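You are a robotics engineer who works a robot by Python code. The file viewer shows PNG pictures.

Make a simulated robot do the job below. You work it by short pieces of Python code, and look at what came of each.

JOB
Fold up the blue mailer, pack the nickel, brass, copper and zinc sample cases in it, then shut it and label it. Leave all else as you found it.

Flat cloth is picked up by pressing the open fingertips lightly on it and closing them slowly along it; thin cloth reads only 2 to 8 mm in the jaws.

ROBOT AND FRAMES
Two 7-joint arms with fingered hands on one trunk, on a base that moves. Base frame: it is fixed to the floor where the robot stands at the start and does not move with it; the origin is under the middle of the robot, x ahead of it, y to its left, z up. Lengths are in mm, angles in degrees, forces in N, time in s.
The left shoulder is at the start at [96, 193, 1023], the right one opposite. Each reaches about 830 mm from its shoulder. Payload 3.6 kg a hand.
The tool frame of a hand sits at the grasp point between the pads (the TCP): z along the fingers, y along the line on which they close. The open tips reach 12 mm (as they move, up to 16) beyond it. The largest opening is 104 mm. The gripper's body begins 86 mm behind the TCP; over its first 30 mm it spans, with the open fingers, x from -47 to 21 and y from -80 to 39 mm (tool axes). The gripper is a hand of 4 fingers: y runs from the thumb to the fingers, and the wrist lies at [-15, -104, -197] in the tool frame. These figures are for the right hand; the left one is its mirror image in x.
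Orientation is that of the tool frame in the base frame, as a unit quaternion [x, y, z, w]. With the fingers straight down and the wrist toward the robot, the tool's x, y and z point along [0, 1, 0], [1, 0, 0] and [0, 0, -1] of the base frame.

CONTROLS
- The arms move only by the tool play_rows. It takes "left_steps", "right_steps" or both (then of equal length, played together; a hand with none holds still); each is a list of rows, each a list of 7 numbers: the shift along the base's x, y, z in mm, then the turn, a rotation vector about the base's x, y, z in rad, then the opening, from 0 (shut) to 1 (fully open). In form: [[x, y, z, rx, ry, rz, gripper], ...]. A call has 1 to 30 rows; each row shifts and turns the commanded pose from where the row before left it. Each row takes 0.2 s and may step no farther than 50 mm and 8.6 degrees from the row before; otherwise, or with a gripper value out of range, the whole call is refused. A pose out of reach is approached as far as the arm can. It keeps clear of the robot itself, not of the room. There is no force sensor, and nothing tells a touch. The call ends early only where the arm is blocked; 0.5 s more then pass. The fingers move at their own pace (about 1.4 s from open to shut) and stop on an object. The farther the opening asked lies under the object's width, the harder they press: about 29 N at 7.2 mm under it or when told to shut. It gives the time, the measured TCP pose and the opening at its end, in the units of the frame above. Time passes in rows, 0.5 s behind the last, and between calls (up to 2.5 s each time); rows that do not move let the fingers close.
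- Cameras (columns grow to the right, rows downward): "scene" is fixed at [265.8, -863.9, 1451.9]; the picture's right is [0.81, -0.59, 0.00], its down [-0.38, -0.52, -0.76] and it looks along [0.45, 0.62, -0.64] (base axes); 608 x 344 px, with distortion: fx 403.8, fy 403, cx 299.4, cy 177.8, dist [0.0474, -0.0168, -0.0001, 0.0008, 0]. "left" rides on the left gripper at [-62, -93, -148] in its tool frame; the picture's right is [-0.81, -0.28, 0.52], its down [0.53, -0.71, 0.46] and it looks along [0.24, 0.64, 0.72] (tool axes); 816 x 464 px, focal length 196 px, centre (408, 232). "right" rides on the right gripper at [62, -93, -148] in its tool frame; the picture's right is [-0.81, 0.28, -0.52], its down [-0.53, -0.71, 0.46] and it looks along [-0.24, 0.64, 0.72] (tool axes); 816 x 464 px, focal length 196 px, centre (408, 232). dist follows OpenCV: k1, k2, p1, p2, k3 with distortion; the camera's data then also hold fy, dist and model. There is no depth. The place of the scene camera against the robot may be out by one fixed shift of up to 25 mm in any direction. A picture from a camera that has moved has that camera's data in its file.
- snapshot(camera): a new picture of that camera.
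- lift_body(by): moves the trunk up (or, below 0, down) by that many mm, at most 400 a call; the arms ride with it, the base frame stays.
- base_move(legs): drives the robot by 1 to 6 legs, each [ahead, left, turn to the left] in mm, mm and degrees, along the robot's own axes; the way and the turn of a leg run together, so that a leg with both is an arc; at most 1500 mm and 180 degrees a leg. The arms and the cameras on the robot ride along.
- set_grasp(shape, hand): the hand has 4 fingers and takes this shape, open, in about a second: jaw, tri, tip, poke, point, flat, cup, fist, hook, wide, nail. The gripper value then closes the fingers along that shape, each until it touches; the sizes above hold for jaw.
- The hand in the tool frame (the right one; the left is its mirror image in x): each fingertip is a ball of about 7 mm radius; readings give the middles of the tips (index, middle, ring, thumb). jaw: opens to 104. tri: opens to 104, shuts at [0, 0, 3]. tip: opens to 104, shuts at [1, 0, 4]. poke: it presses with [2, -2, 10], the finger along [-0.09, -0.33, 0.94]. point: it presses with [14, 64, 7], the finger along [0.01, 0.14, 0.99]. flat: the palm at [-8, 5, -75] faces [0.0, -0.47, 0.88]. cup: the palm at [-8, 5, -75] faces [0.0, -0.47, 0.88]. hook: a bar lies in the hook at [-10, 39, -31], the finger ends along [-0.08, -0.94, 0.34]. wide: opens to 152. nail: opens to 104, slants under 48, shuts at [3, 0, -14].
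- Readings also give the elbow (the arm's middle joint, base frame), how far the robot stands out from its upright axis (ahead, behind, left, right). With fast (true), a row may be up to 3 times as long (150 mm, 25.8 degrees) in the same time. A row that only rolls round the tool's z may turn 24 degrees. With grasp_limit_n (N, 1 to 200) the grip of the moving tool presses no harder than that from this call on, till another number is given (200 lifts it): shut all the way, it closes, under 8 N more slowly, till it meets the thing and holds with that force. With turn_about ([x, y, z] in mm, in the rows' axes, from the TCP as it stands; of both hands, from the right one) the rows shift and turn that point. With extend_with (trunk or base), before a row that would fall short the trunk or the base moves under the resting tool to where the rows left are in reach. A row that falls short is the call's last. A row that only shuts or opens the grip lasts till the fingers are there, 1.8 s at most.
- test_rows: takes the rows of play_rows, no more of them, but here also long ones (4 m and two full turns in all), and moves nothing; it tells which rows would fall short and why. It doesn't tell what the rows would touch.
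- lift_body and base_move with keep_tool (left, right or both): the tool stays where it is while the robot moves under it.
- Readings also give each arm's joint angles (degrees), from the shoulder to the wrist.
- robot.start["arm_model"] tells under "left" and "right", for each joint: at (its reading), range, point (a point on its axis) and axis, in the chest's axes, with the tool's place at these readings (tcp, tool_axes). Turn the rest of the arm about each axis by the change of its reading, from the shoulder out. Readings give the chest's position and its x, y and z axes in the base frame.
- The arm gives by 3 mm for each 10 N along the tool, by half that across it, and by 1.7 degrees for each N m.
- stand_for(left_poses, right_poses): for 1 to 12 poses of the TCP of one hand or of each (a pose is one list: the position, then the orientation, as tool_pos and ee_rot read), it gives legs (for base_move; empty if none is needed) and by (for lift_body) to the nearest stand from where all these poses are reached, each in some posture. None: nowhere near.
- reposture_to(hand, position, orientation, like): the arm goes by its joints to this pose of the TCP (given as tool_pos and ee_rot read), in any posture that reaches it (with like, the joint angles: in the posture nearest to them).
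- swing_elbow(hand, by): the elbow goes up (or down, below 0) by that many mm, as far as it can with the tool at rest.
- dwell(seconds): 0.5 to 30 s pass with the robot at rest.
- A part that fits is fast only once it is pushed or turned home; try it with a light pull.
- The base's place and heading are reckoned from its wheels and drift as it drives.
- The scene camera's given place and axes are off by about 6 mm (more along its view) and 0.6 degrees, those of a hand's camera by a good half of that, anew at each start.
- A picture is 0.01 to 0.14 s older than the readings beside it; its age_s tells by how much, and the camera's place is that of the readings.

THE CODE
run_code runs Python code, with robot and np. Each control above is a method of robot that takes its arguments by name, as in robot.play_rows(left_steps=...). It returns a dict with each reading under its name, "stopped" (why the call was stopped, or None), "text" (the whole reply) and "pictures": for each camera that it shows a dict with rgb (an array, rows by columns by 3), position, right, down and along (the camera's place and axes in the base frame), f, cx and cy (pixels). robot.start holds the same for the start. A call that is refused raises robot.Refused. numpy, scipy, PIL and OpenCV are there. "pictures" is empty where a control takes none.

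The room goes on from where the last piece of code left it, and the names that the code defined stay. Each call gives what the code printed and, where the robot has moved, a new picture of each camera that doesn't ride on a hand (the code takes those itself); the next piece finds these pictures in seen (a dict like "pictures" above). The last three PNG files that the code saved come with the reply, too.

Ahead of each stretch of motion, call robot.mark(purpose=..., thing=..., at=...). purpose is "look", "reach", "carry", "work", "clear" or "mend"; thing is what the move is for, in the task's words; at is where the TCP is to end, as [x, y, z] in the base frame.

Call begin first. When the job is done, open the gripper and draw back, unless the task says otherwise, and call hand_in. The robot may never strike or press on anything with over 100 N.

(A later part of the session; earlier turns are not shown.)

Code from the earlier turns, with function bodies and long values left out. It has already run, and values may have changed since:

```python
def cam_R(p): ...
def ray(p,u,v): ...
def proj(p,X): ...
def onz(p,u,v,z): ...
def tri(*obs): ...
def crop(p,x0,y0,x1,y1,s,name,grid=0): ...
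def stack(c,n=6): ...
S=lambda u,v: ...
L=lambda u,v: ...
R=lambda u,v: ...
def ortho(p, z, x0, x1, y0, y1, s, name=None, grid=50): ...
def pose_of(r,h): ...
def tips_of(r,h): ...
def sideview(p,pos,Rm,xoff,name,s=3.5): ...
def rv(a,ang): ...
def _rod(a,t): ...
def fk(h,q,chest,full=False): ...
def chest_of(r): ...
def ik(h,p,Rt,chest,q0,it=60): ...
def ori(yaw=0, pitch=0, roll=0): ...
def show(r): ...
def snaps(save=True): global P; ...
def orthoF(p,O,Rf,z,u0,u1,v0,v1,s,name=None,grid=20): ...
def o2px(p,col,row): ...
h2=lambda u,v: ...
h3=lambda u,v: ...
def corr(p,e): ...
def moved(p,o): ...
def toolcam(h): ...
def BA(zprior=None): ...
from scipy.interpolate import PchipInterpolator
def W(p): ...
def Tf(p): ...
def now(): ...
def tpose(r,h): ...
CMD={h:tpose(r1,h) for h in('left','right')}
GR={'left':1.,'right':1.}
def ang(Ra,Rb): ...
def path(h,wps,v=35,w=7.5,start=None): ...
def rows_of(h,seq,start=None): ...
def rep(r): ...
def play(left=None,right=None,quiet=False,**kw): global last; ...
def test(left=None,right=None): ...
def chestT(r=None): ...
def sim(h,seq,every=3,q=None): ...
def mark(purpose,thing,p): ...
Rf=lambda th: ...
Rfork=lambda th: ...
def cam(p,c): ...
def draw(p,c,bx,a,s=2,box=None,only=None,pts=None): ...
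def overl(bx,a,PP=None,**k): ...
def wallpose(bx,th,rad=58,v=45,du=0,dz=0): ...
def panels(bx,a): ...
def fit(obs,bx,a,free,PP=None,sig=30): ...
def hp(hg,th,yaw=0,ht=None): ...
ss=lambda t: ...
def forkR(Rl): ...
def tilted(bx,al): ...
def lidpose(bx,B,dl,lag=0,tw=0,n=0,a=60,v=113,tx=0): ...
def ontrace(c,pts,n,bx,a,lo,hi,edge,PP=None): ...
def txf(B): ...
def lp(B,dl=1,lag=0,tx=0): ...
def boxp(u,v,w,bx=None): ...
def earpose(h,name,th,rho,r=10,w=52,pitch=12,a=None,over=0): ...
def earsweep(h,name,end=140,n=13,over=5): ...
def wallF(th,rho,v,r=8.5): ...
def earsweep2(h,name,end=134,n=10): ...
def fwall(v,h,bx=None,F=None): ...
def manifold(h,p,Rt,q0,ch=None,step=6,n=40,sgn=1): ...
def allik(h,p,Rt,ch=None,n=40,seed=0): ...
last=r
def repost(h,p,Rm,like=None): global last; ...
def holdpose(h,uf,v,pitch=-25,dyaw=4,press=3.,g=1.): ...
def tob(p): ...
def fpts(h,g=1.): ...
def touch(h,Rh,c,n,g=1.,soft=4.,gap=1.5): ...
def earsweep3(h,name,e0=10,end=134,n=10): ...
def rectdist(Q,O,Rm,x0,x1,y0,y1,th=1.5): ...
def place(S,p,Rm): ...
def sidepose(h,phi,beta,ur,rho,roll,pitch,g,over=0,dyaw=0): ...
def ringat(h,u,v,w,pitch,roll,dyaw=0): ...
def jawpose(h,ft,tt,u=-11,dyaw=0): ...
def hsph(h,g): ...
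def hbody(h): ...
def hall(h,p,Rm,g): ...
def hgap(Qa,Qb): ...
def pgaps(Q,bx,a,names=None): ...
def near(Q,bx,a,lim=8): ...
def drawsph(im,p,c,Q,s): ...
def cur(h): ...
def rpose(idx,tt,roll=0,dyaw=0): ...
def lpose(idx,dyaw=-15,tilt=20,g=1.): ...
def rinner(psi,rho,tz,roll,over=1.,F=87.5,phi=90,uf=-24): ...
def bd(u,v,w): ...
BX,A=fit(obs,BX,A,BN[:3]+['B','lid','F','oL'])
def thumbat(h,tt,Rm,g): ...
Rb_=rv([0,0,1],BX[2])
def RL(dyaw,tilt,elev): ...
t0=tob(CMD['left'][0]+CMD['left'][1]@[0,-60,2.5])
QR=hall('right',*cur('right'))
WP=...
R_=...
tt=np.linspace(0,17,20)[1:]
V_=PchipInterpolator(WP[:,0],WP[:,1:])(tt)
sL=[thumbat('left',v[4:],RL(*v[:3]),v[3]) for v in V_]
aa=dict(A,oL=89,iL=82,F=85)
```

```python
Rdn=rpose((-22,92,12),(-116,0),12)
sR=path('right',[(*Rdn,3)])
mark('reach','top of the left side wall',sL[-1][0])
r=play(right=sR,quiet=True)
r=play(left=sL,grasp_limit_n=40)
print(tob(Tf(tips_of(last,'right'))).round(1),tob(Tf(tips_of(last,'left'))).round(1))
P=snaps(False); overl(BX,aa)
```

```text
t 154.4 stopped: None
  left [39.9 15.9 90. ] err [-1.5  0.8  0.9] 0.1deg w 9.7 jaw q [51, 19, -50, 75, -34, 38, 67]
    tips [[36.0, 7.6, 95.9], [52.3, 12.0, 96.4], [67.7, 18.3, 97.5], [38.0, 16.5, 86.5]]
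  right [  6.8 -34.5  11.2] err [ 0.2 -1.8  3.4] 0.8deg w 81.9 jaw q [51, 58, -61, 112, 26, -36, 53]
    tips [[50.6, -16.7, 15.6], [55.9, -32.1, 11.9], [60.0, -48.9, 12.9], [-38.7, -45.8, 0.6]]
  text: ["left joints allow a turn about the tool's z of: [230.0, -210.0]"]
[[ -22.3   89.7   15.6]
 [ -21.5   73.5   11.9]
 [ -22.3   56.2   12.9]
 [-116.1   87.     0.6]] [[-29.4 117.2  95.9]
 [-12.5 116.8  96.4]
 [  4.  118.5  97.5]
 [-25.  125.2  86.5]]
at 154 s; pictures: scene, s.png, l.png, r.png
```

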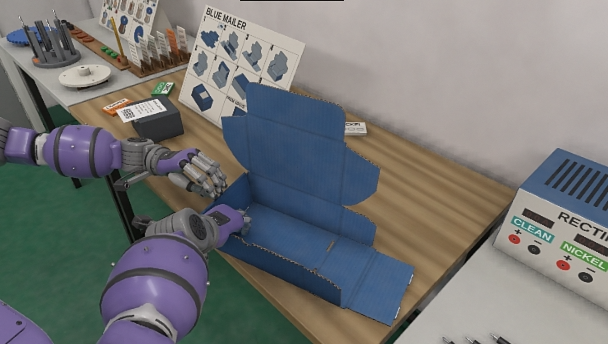

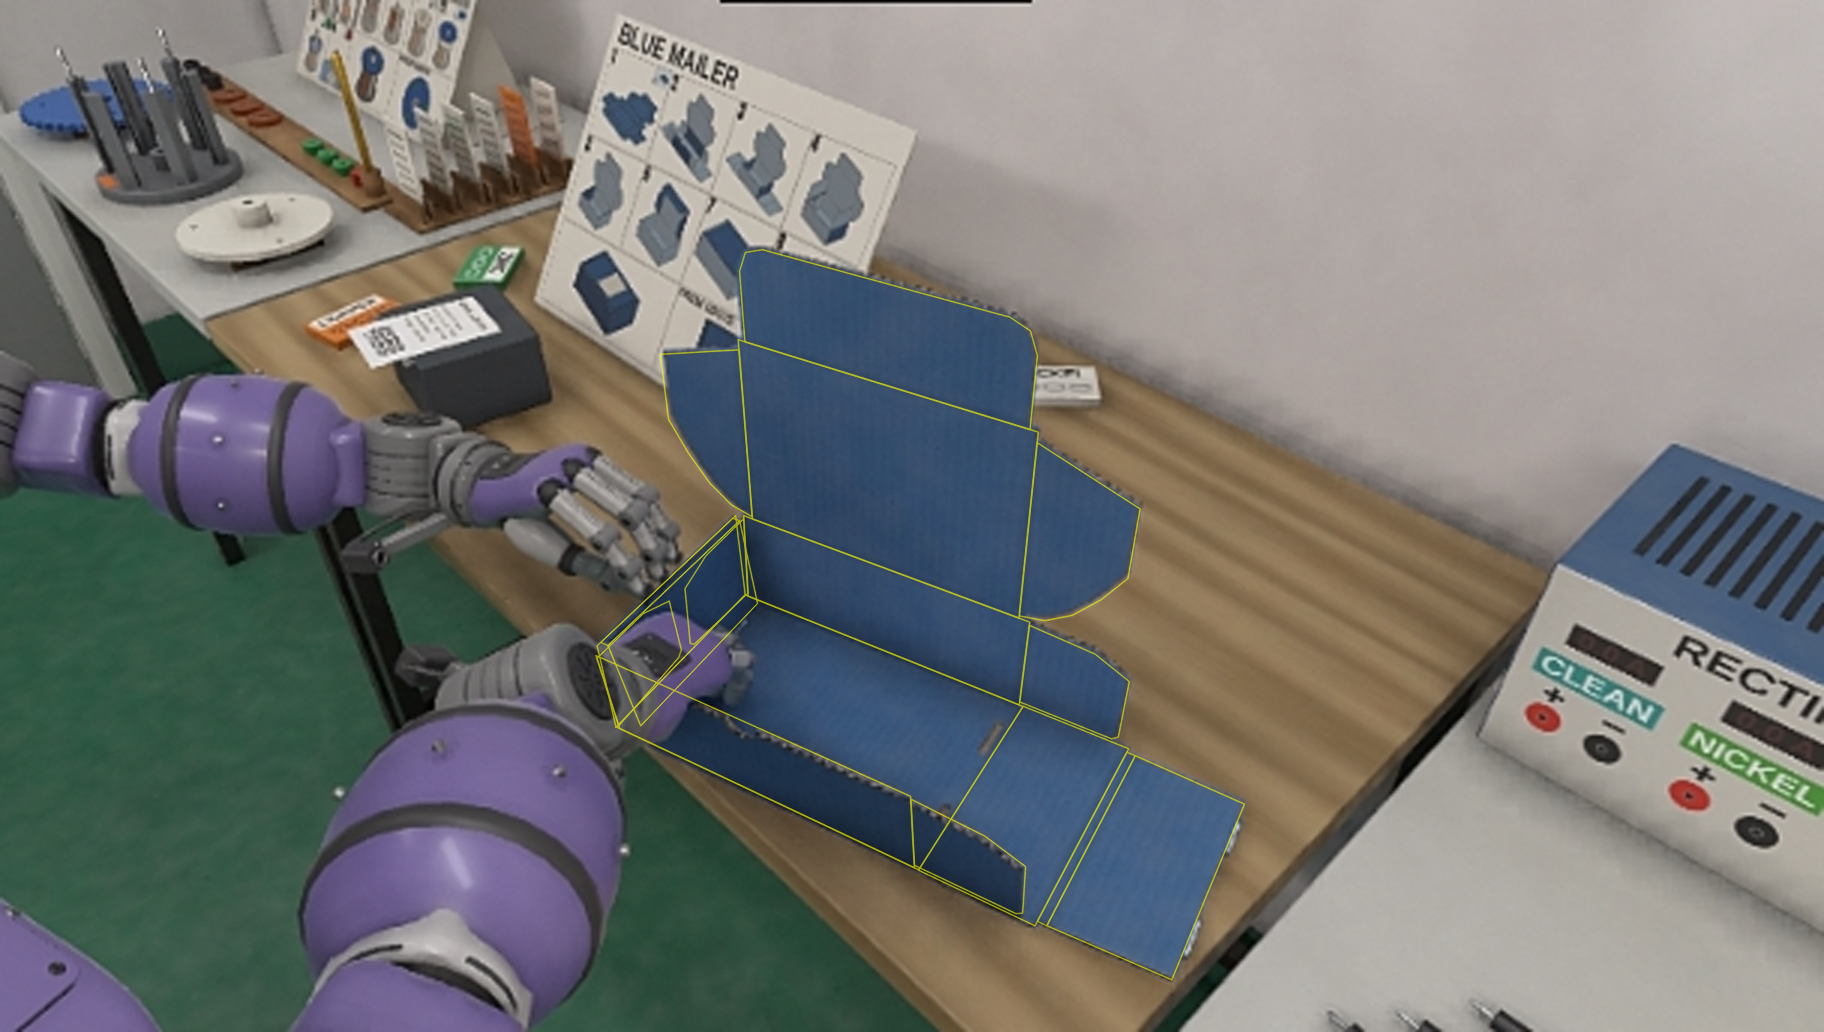

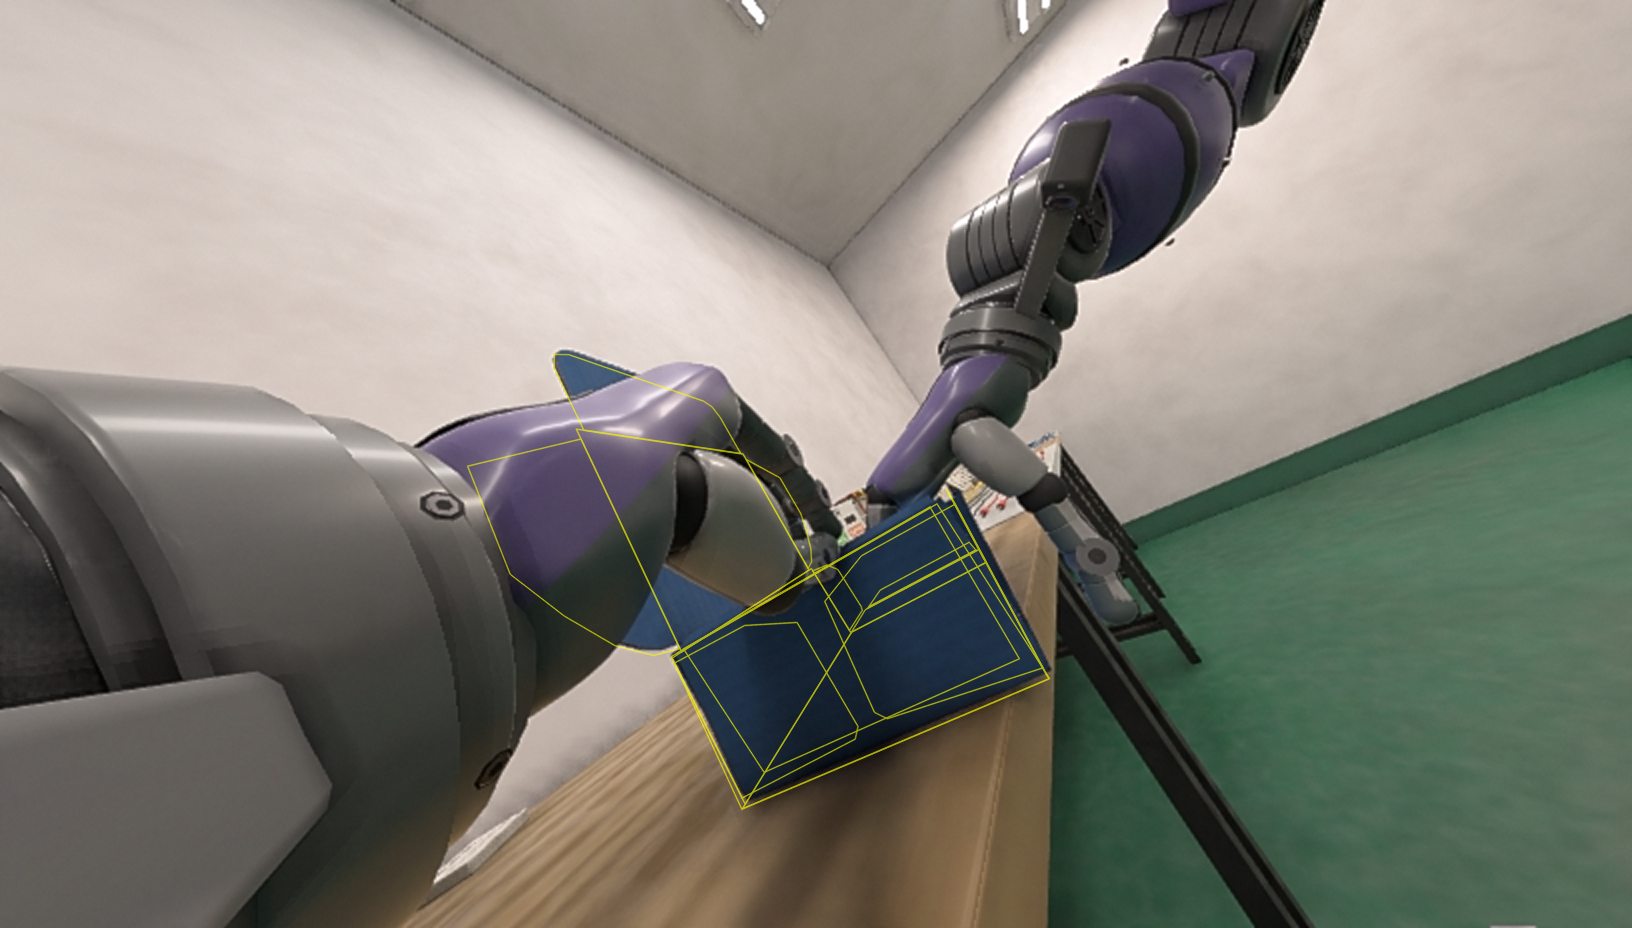

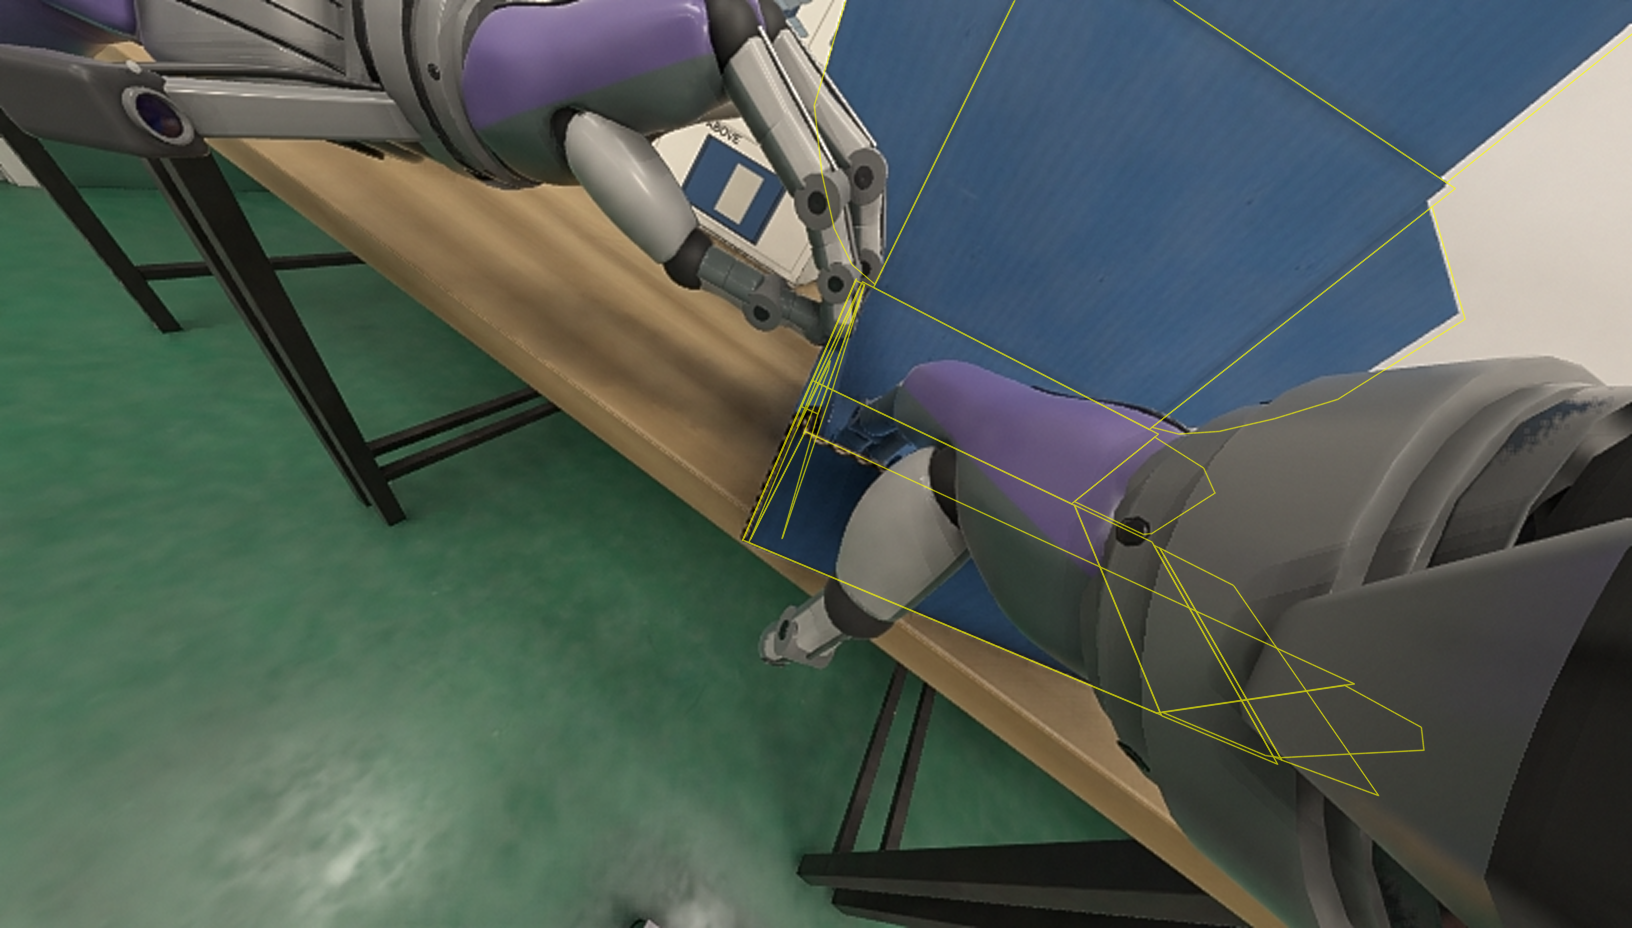

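```python
ps=thumbat('left',(-22,127,70),RL(0,27,90),.19)
sL=path('left',[(*ps,2)]); sL=[(p,R_,.19) for p,R_,g in sL]
r=play(left=sL)
print(tob(Tf(tips_of(last,'right'))).round(1),tob(Tf(tips_of(last,'left'))).round(1),last['left_fingertips'])
P=snaps(False); crop(P['right'],350,90,480,240,9,'r.png')
```

```text
t 155.3 stopped: None
  left [42.3 14.5 93.8] err [0.3 1.1 6.7] 0.6deg w 21.3 jaw q [50, 17, -47, 72, -32, 42, 63]
    tips [[39.7, 2.2, 107.5], [56.2, 7.1, 107.8], [71.0, 13.8, 110.1], [40.2, 18.5, 84.6]]
  right [  6.4 -34.3  10.9] err [-0.1 -1.5  3.1] 0.8deg w 81.9 jaw q [51, 57, -61, 112, 26, -36, 53]
    tips [[50.2, -16.5, 15.3], [55.6, -31.8, 11.6], [59.6, -48.7, 12.6], [-39.1, -45.5, 0.3]]
  text: ["left joints allow a turn about the tool's z of: [230.0, -200.0]"]
[[ -22.5   90.1   15.3]
 [ -21.7   73.8   11.6]
 [ -22.6   56.5   12.6]
 [-116.4   87.4    0.3]] [[-27.3 111.  107.5]
 [-10.1 111.  107.8]
 [  6.  113.3 110.1]
 [-22.3 126.4  84.6]] [[-5.9, 17.2, 3.8], [11.3, 17.4, 3.6], [27.4, 18.5, 0.5], [-0.9, -10.2, 0.2]]
at 155 s; pictures: scene, r.png
```

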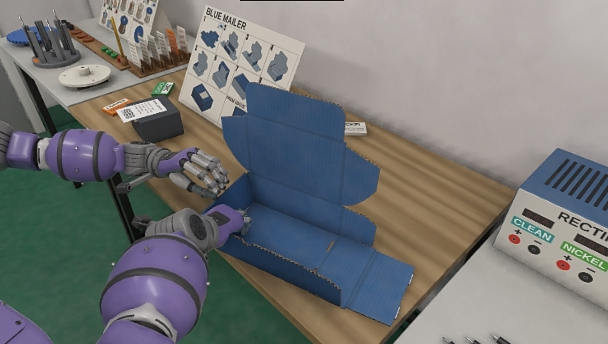

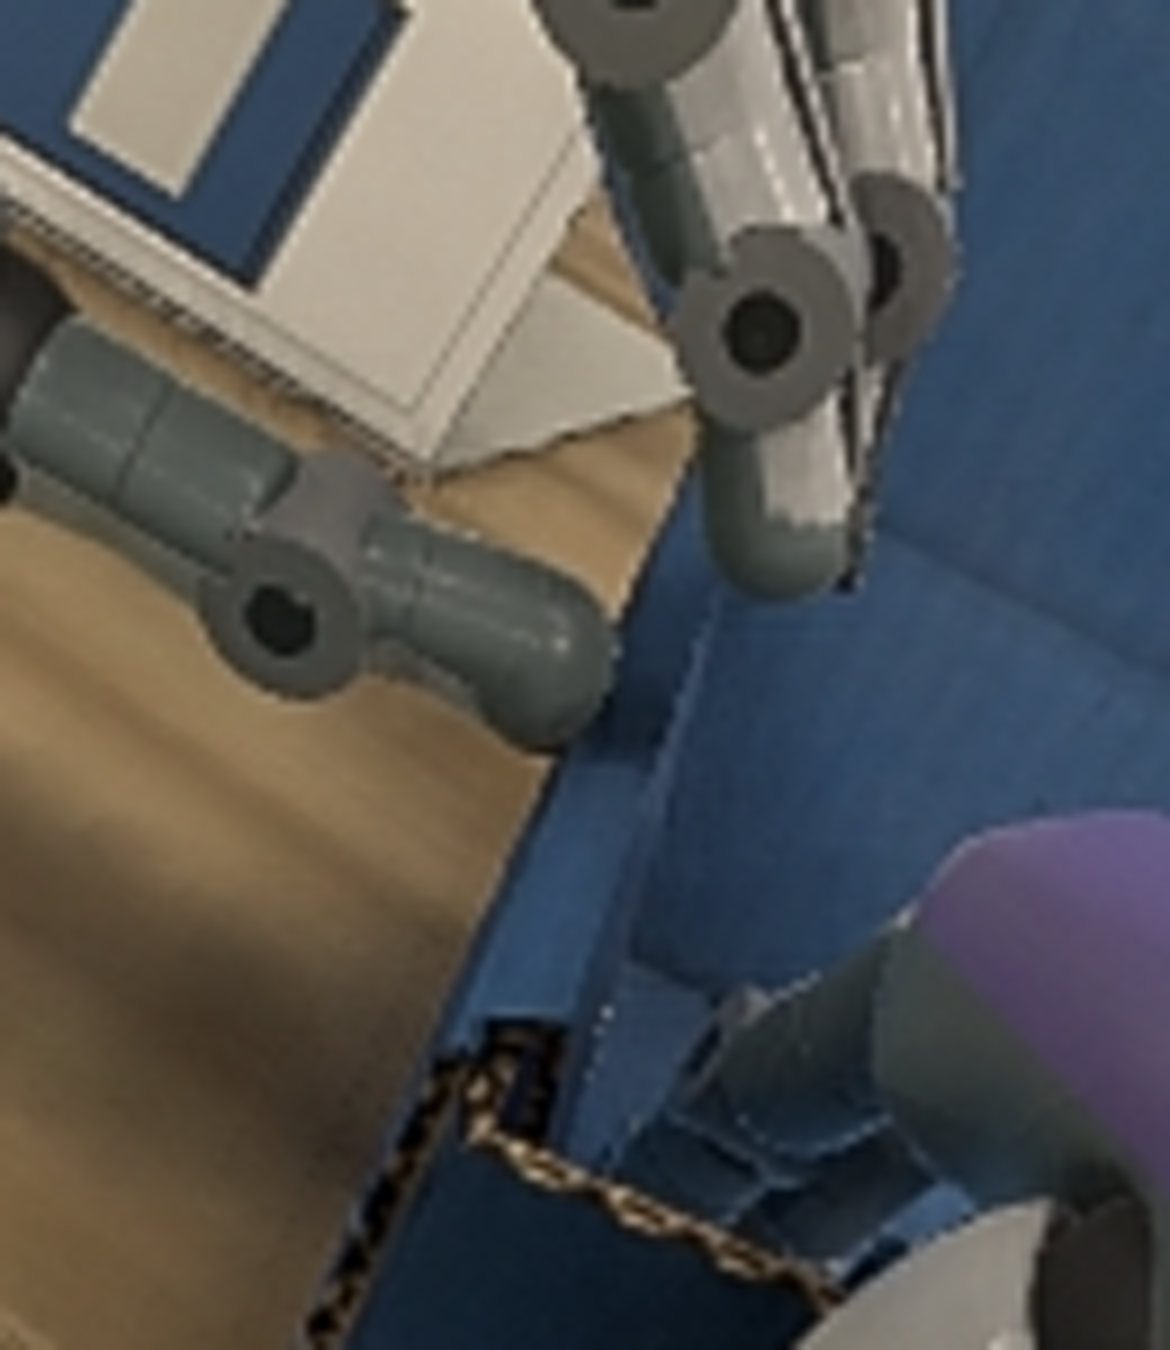

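```python
snaps()
```

```text
at 155 s; pictures: s.png, l.png, r.png
```

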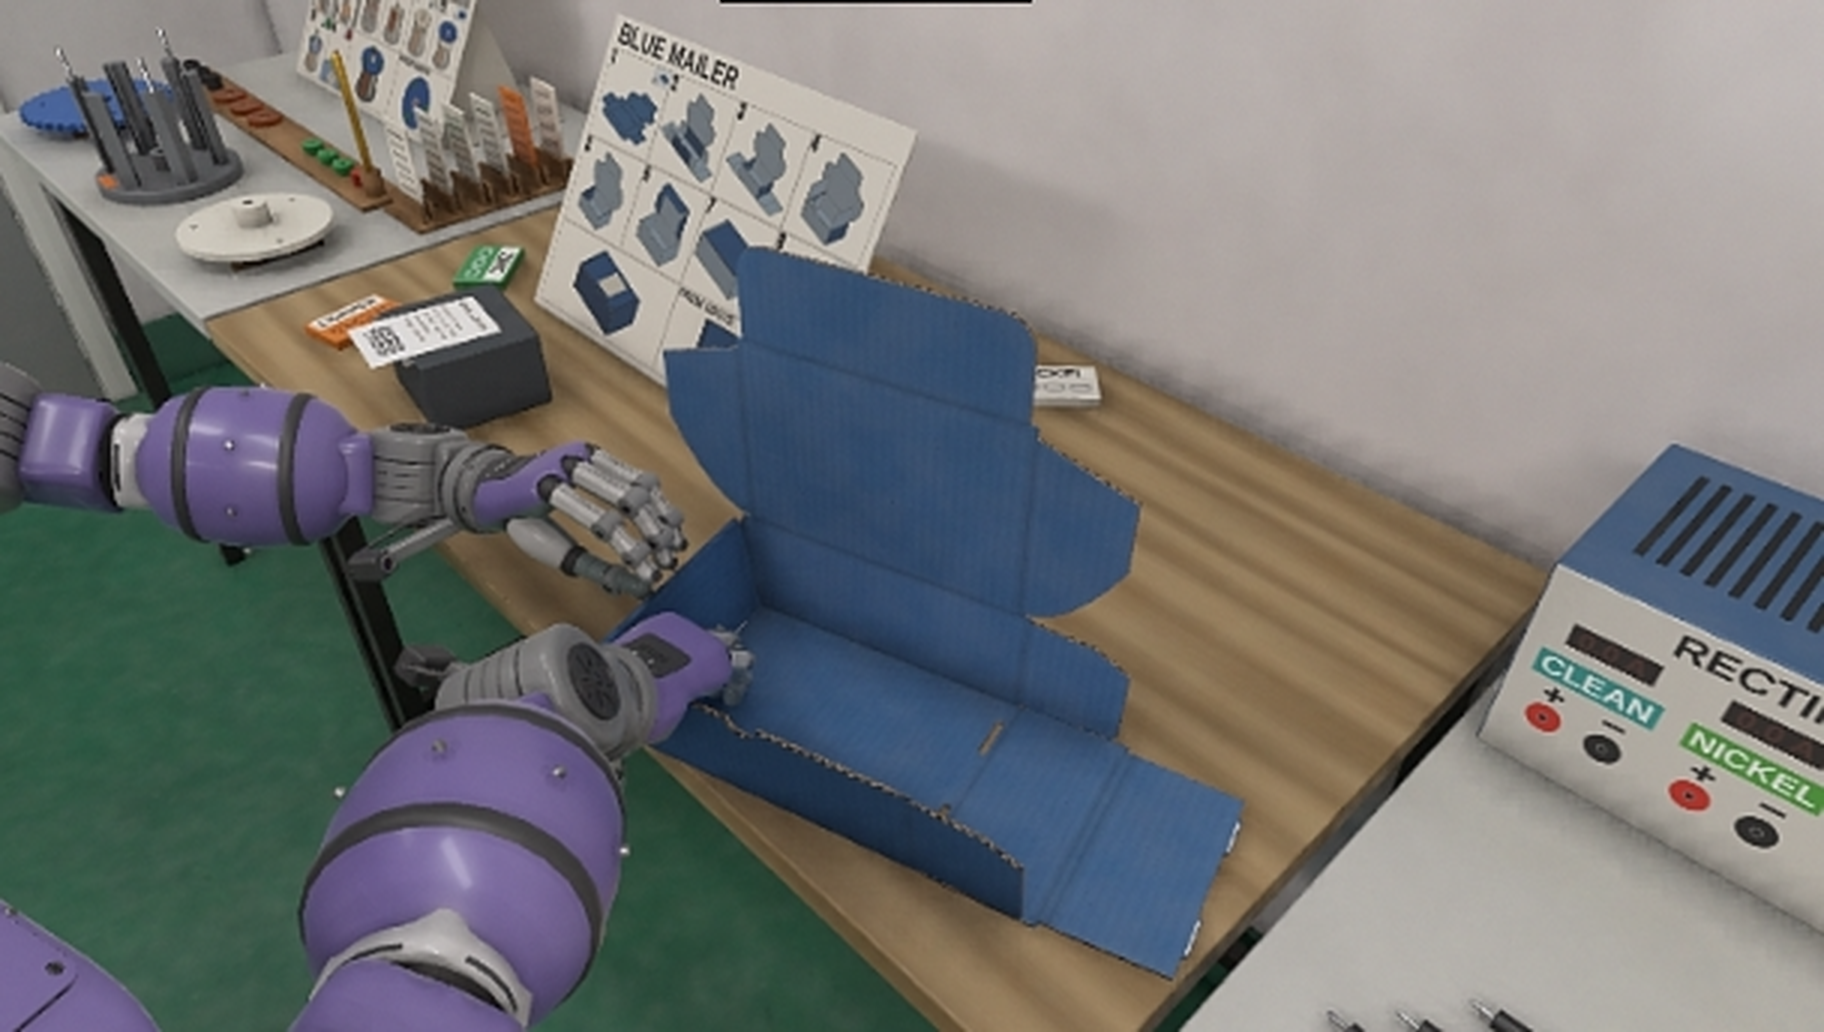

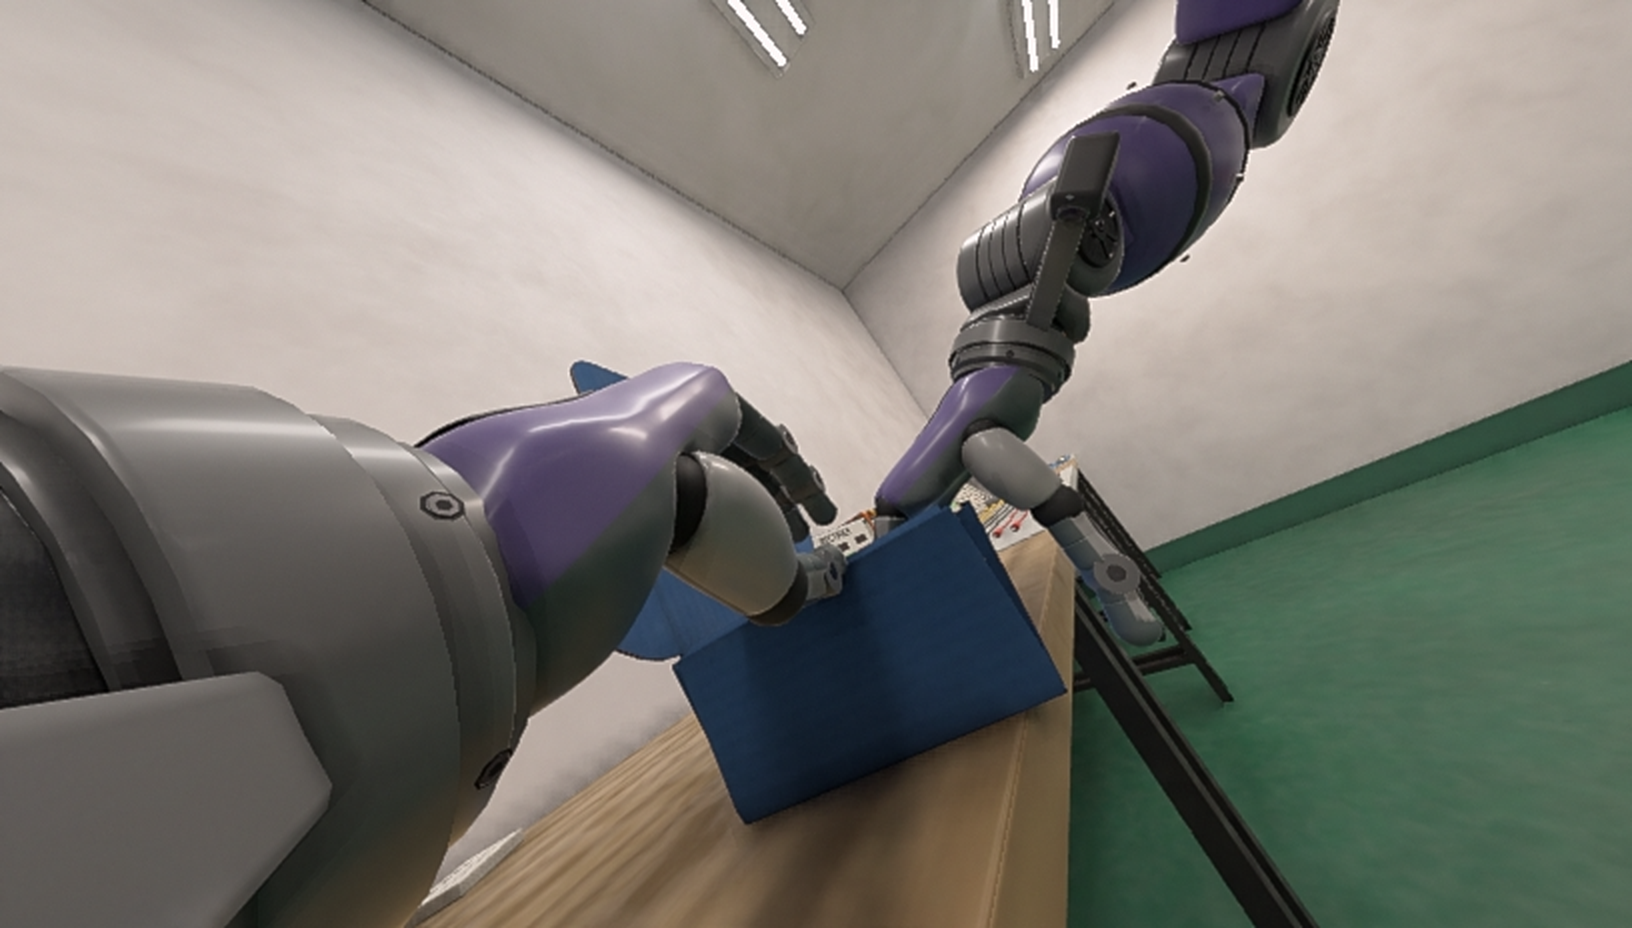

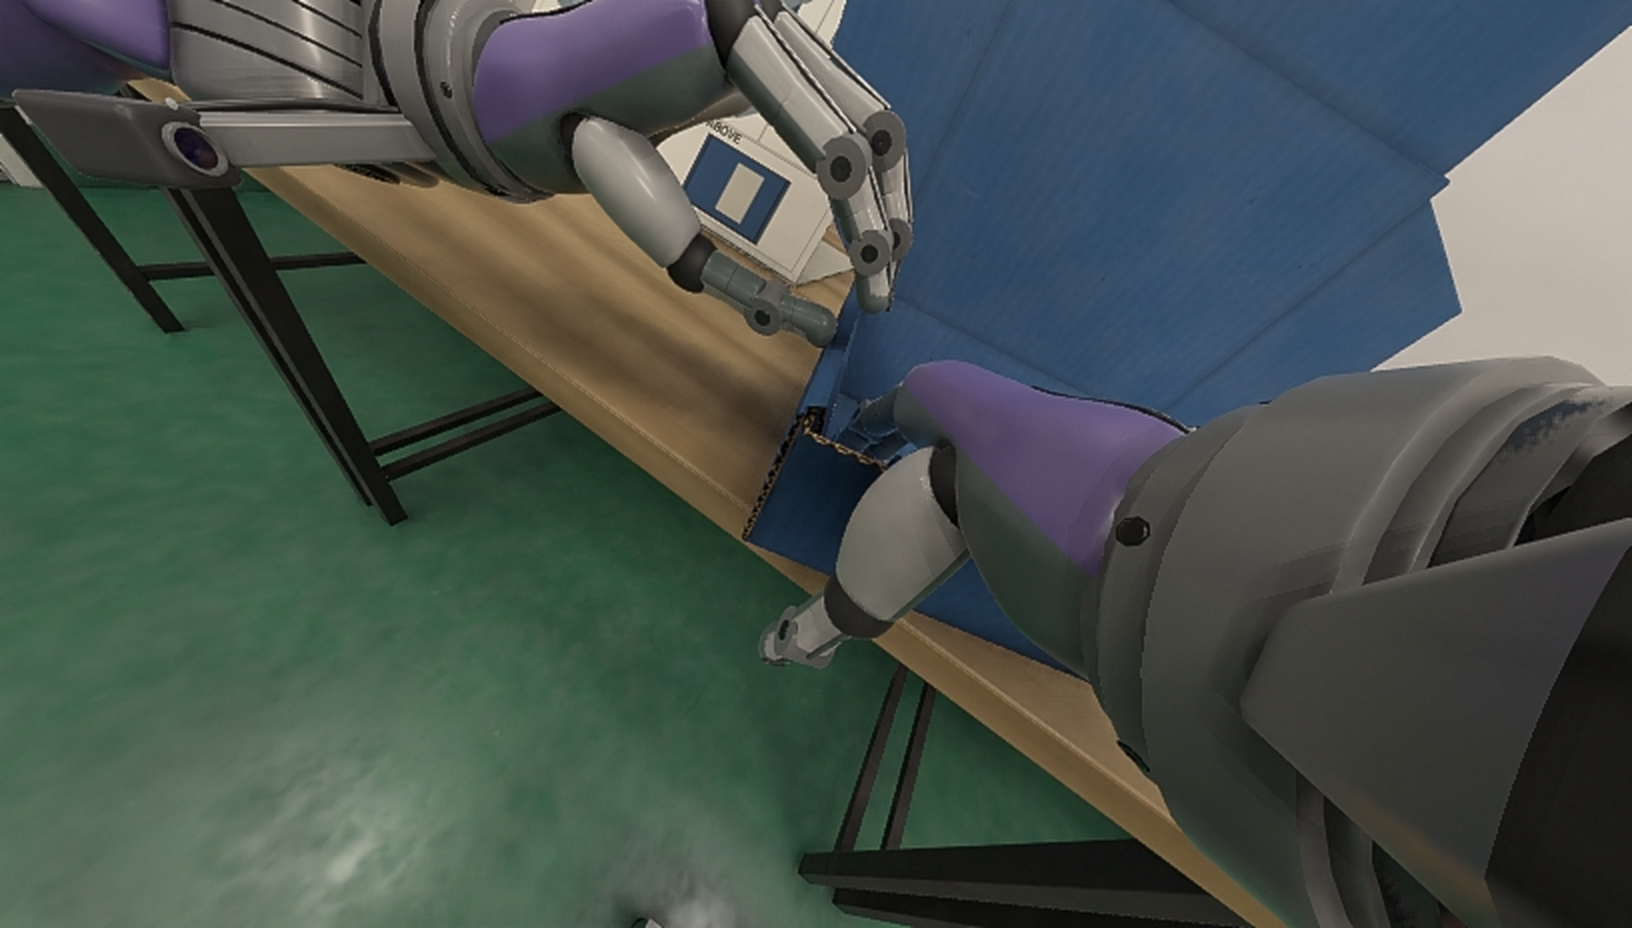

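```python
for n in ['boxp','tob','bd','path']: pass
crop(P['right'],360,120,480,280,8,'a.png')
crop(P['scene'],195,160,275,250,12,'b.png')
rep(last)
for h in ('left','right'): print(h,tob(Tf(tips_of(last,h))).round(1).tolist())
```

```text
t 155.3 stopped: None
  left [42.3 14.5 93.8] err [0.3 1.1 6.7] 0.6deg w 21.3 jaw q [50, 17, -47, 72, -32, 42, 63]
    tips [[39.7, 2.2, 107.5], [56.2, 7.1, 107.8], [71.0, 13.8, 110.1], [40.2, 18.5, 84.6]]
  right [  6.4 -34.3  10.9] err [-0.1 -1.5  3.1] 0.8deg w 81.9 jaw q [51, 57, -61, 112, 26, -36, 53]
    tips [[50.2, -16.5, 15.3], [55.6, -31.8, 11.6], [59.6, -48.7, 12.6], [-39.1, -45.5, 0.3]]
  text: ["left joints allow a turn about the tool's z of: [230.0, -200.0]"]
left [[-27.3, 111.0, 107.5], [-10.1, 111.0, 107.8], [6.0, 113.3, 110.1], [-22.3, 126.4, 84.6]]
right [[-22.5, 90.1, 15.3], [-21.7, 73.8, 11.6], [-22.6, 56.5, 12.6], [-116.4, 87.4, 0.3]]
at 155 s; pictures: a.png, b.png
```

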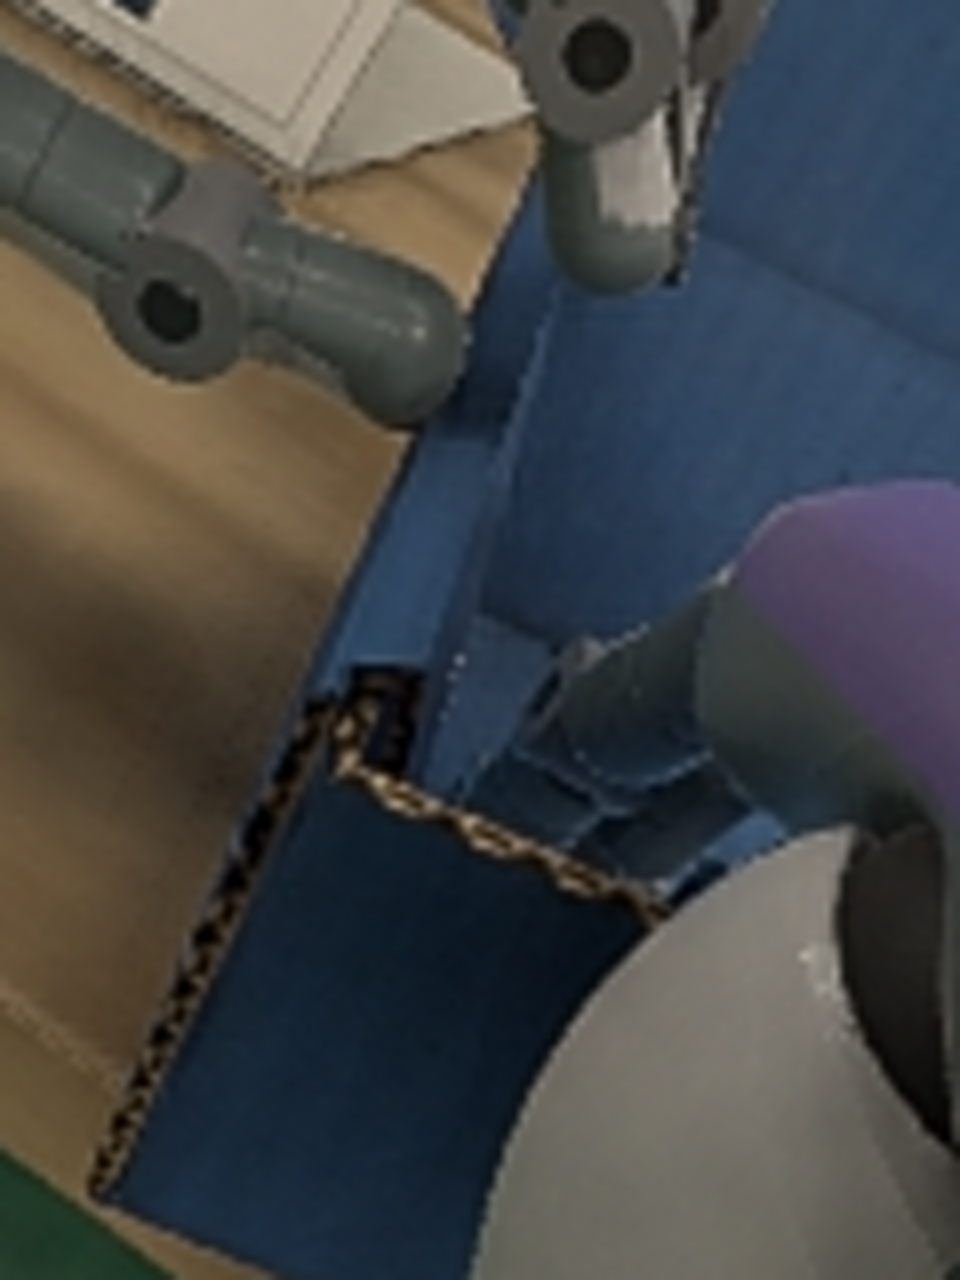

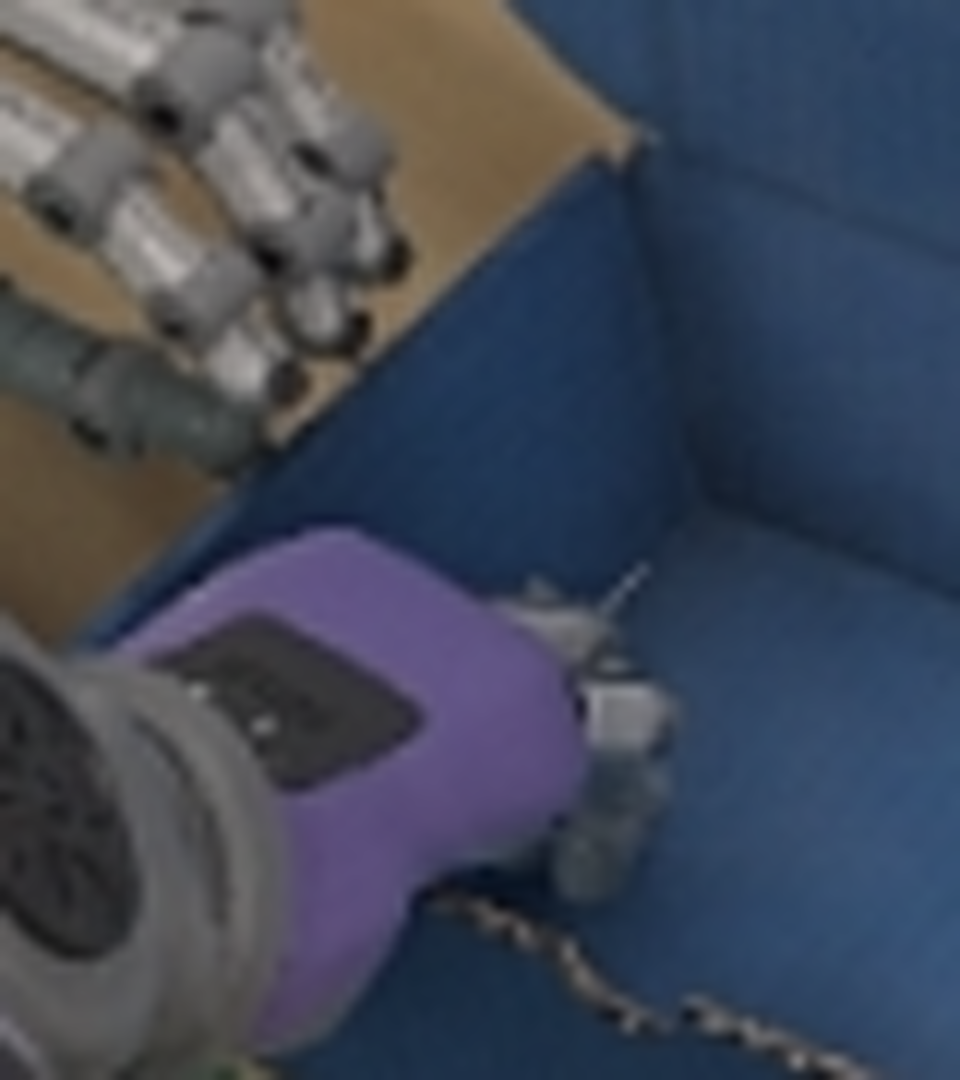

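```python
C=cam(P['right'],'right')
def pa(x,y,x0=360,y0=120,s=8): return (x0+(x+.5)/s-.5,y0+(y+.5)/s-.5)
def on_u(c,uv,u):
    o,d=ray(c,*uv); o=tob(o); d=tob(d+boxp(0,0,0)); return (o+d*(u-o[0])/d[0]).round(1)
def on_z(c,uv,z):
    o,d=ray(c,*uv); o=tob(o); d=tob(d+boxp(0,0,0)); return (o+d*(z-o[2])/d[2]).round(1)
print(tob(C['position']))
for nm,q,u in [('spine out',(348,665),-73.5),('spine in',(421,668),-73.5),('outer top out',(308,705),-77),('outer top in',(338,698),-77),('outer bottom',(92,1195),-77),('inner low',(408,770),-73)]:
    print(nm,on_u(C,pa(*q),u))
print('thumb',on_u(C,pa(407,365),-22.3),'index',on_u(C,pa(610,232),-27.3))
for q in [(500,440),(555,295),(440,600)]: print('inner top edge',on_z(C,pa(*q),82))
for tilt in (45,55,65):
    Rm=RL(0,tilt,90); g=.1
    p=boxp(-10,113,89)-Rm@[11,7.5+51.5*g,4]
    print(tilt,'thumb',tob(p+Rm@[0,-8-52*g,2.5]).round(1),'ring',tob(p+Rm@[27,8+51.5*g,0]).round(1),'hand gap',hgap(hall('left',p,Rm,g),hall('right',*CMD['right'],GR['right'])),near(hall('left',p,Rm,g),BX,A))
    sim('left',path('left',[(p,Rm,g)]),20)
print(Rb_)
```

```text
[-182.12109755  120.82856664  155.02204234]
spine out [-73.5 117.5  81.3]
spine in [-73.5 112.   84. ]
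outer top out [-77.  119.1  78.4]
outer top in [-77.  117.2  80.3]
outer bottom [-77.  118.    3.7]
inner low [-73.  108.9  73.7]
thumb [-22.3 123.8  84. ] index [-27.3 111.3 106.8]
inner top edge [-24.3 111.7  82. ]
inner top edge [ 20.6 111.   82. ]
inner top edge [-59.1 112.1  82. ]
45 thumb [-21.  132.3  71.8] ring [  6.  115.5  92.2] hand gap 21.701594164587632 {'eFL': 5.6, 'oL': 2.6, 'sL': -0.1, 'iL': -0.1}
   left 0 [42. 15. 86.] [53, 20, -53, 76, -35, 34, 70] e 0 0 mg 43 el [-229.  406.  169.] wr [ -6. 232. 105.]
   left 2 [42. 17. 83.] [65, 27, -69, 83, -40, 21, 86] e 0 0 mg 50 el [-192.  437.  212.] wr [ -4. 226. 148.]
55 thumb [-21.  135.   75.4] ring [  6.  114.9  92.6] hand gap 21.661898483101766 {'eFL': 5.6, 'oL': 3.3, 'sL': -0.1, 'iL': -0.1}
   left 0 [42. 15. 87.] [54, 21, -54, 77, -36, 33, 71] e 0 0 mg 44 el [-227.  409.  172.] wr [ -6. 232. 110.]
   left 3 [42. 18. 85.] [83, 29, -90, 88, -41, 10, 102] e 0 0 mg 52 el [-146.  446.  277.] wr [  0. 213. 187.]
65 thumb [-21.  137.1  79.4] ring [  6.  114.2  92.8] hand gap 21.60969482936099 {'eFL': 5.7, 'oL': 3.3, 'sL': -0.1, 'iL': -0.1}
   left 0 [42. 14. 87.] [53, 21, -53, 76, -35, 34, 70] e 0 0 mg 44 el [-228.  407.  170.] wr [ -6. 232. 108.]
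   left 5 [42. 19. 87.] [103, 25, -113, 90, -29, 3, 108] e 0 0 mg 34 el [-106.  424.  358.] wr [  6. 194. 222.]
[[ 0.95940219 -0.28204155  0.        ]
 [ 0.28204155  0.95940219  0.        ]
 [ 0.          0.          1.        ]]
at 155 s; pictures: none, as the robot has not moved
```

```python
def fingat(h,ft,Rm,g): return boxp(*ft)-Rm@[-11 if h=='right' else 11,7.5+51.5*g,4],Rm,g
L1=thumbat('left',(-22,133,84),RL(0,29,90),.19)
L2=fingat('left',(-10,113,98),RL(0,40,90),.19)
L3=fingat('left',(-10,112,88.5),RL(0,42,90),.09)
for L in (L1,L2,L3): print(tob(L[0]+L[1]@[0,-8-52*L[2],2.5]).round(1),near(hall('left',*L),BX,A))
for tz in (20,30,40): Rr=rinner(270,60,tz,14,over=2,F=87)
mark('work','blue mailer left side wall: press its top',L3[0])
r=play(left=path('left',[(*L1,2),(*L2,3),(*L3,3)]))
for h in ('left','right'): print(h,tob(Tf(tips_of(last,h))).round(1).tolist())
snaps(False); crop(P['right'],360,120,480,280,8,'a.png'); crop(P['scene'],195,160,275,250,12,'b.png')
```

```text
[-22. 133.  84.] {'oL': 3.3, 'sL': 3.3}
[-21.  136.8  72. ] {'oL': 7.0}
[-21.  129.7  71.1] {'eFL': 5.2, 'oL': 0.0, 'sL': -0.2, 'iL': -0.2}
270 idx [-24. 105.  21.] tu -116 g 0.74 {'base': 4.4, 'F': -0.5, 'eFL': 1.1, 'oL': 4.0, 'iL': -2.0} hand 16
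270 idx [-24. 105.  21.] tu -121 g 0.79 {'base': 4.4, 'F': -0.7, 'eFL': 1.1, 'oL': 4.0, 'iL': -2.0} hand 8
270 idx [-24. 105.  21.] tu -120 g 0.79 {'base': 4.3, 'F': -0.8, 'eFL': 1.1, 'oL': 4.0, 'iL': -2.0} hand 0
t 157.4 stopped: None
  left [41.6 14.9 82.9] err [-0.7 -0.7  0.7] 0.4deg w 14.4 jaw q [60, 25, -63, 81, -40, 25, 82]
    tips [[38.5, 4.0, 88.9], [55.3, 8.4, 90.5], [69.4, 14.7, 89.4], [39.5, 20.2, 75.0]]
  right [  8.2 -33.4  10.8] err [ 1.6 -0.7  3. ] 0.8deg w 78.8 jaw q [51, 58, -61, 112, 26, -36, 53]
    tips [[51.2, -15.5, 16.2], [55.9, -30.8, 12.0], [61.4, -47.7, 12.5], [-37.3, -44.7, 0.2]]
  text: ["left joints allow a turn about the tool's z of: [250.0, -220.0]"]
left [[-28.0, 113.0, 88.9], [-10.6, 112.5, 90.5], [4.7, 114.6, 89.4], [-22.4, 128.3, 75.0]]
right [[-21.3, 90.7, 16.2], [-21.1, 74.7, 12.0], [-20.6, 56.9, 12.5], [-114.4, 87.6, 0.2]]
at 157 s; pictures: scene, a.png, b.png
```

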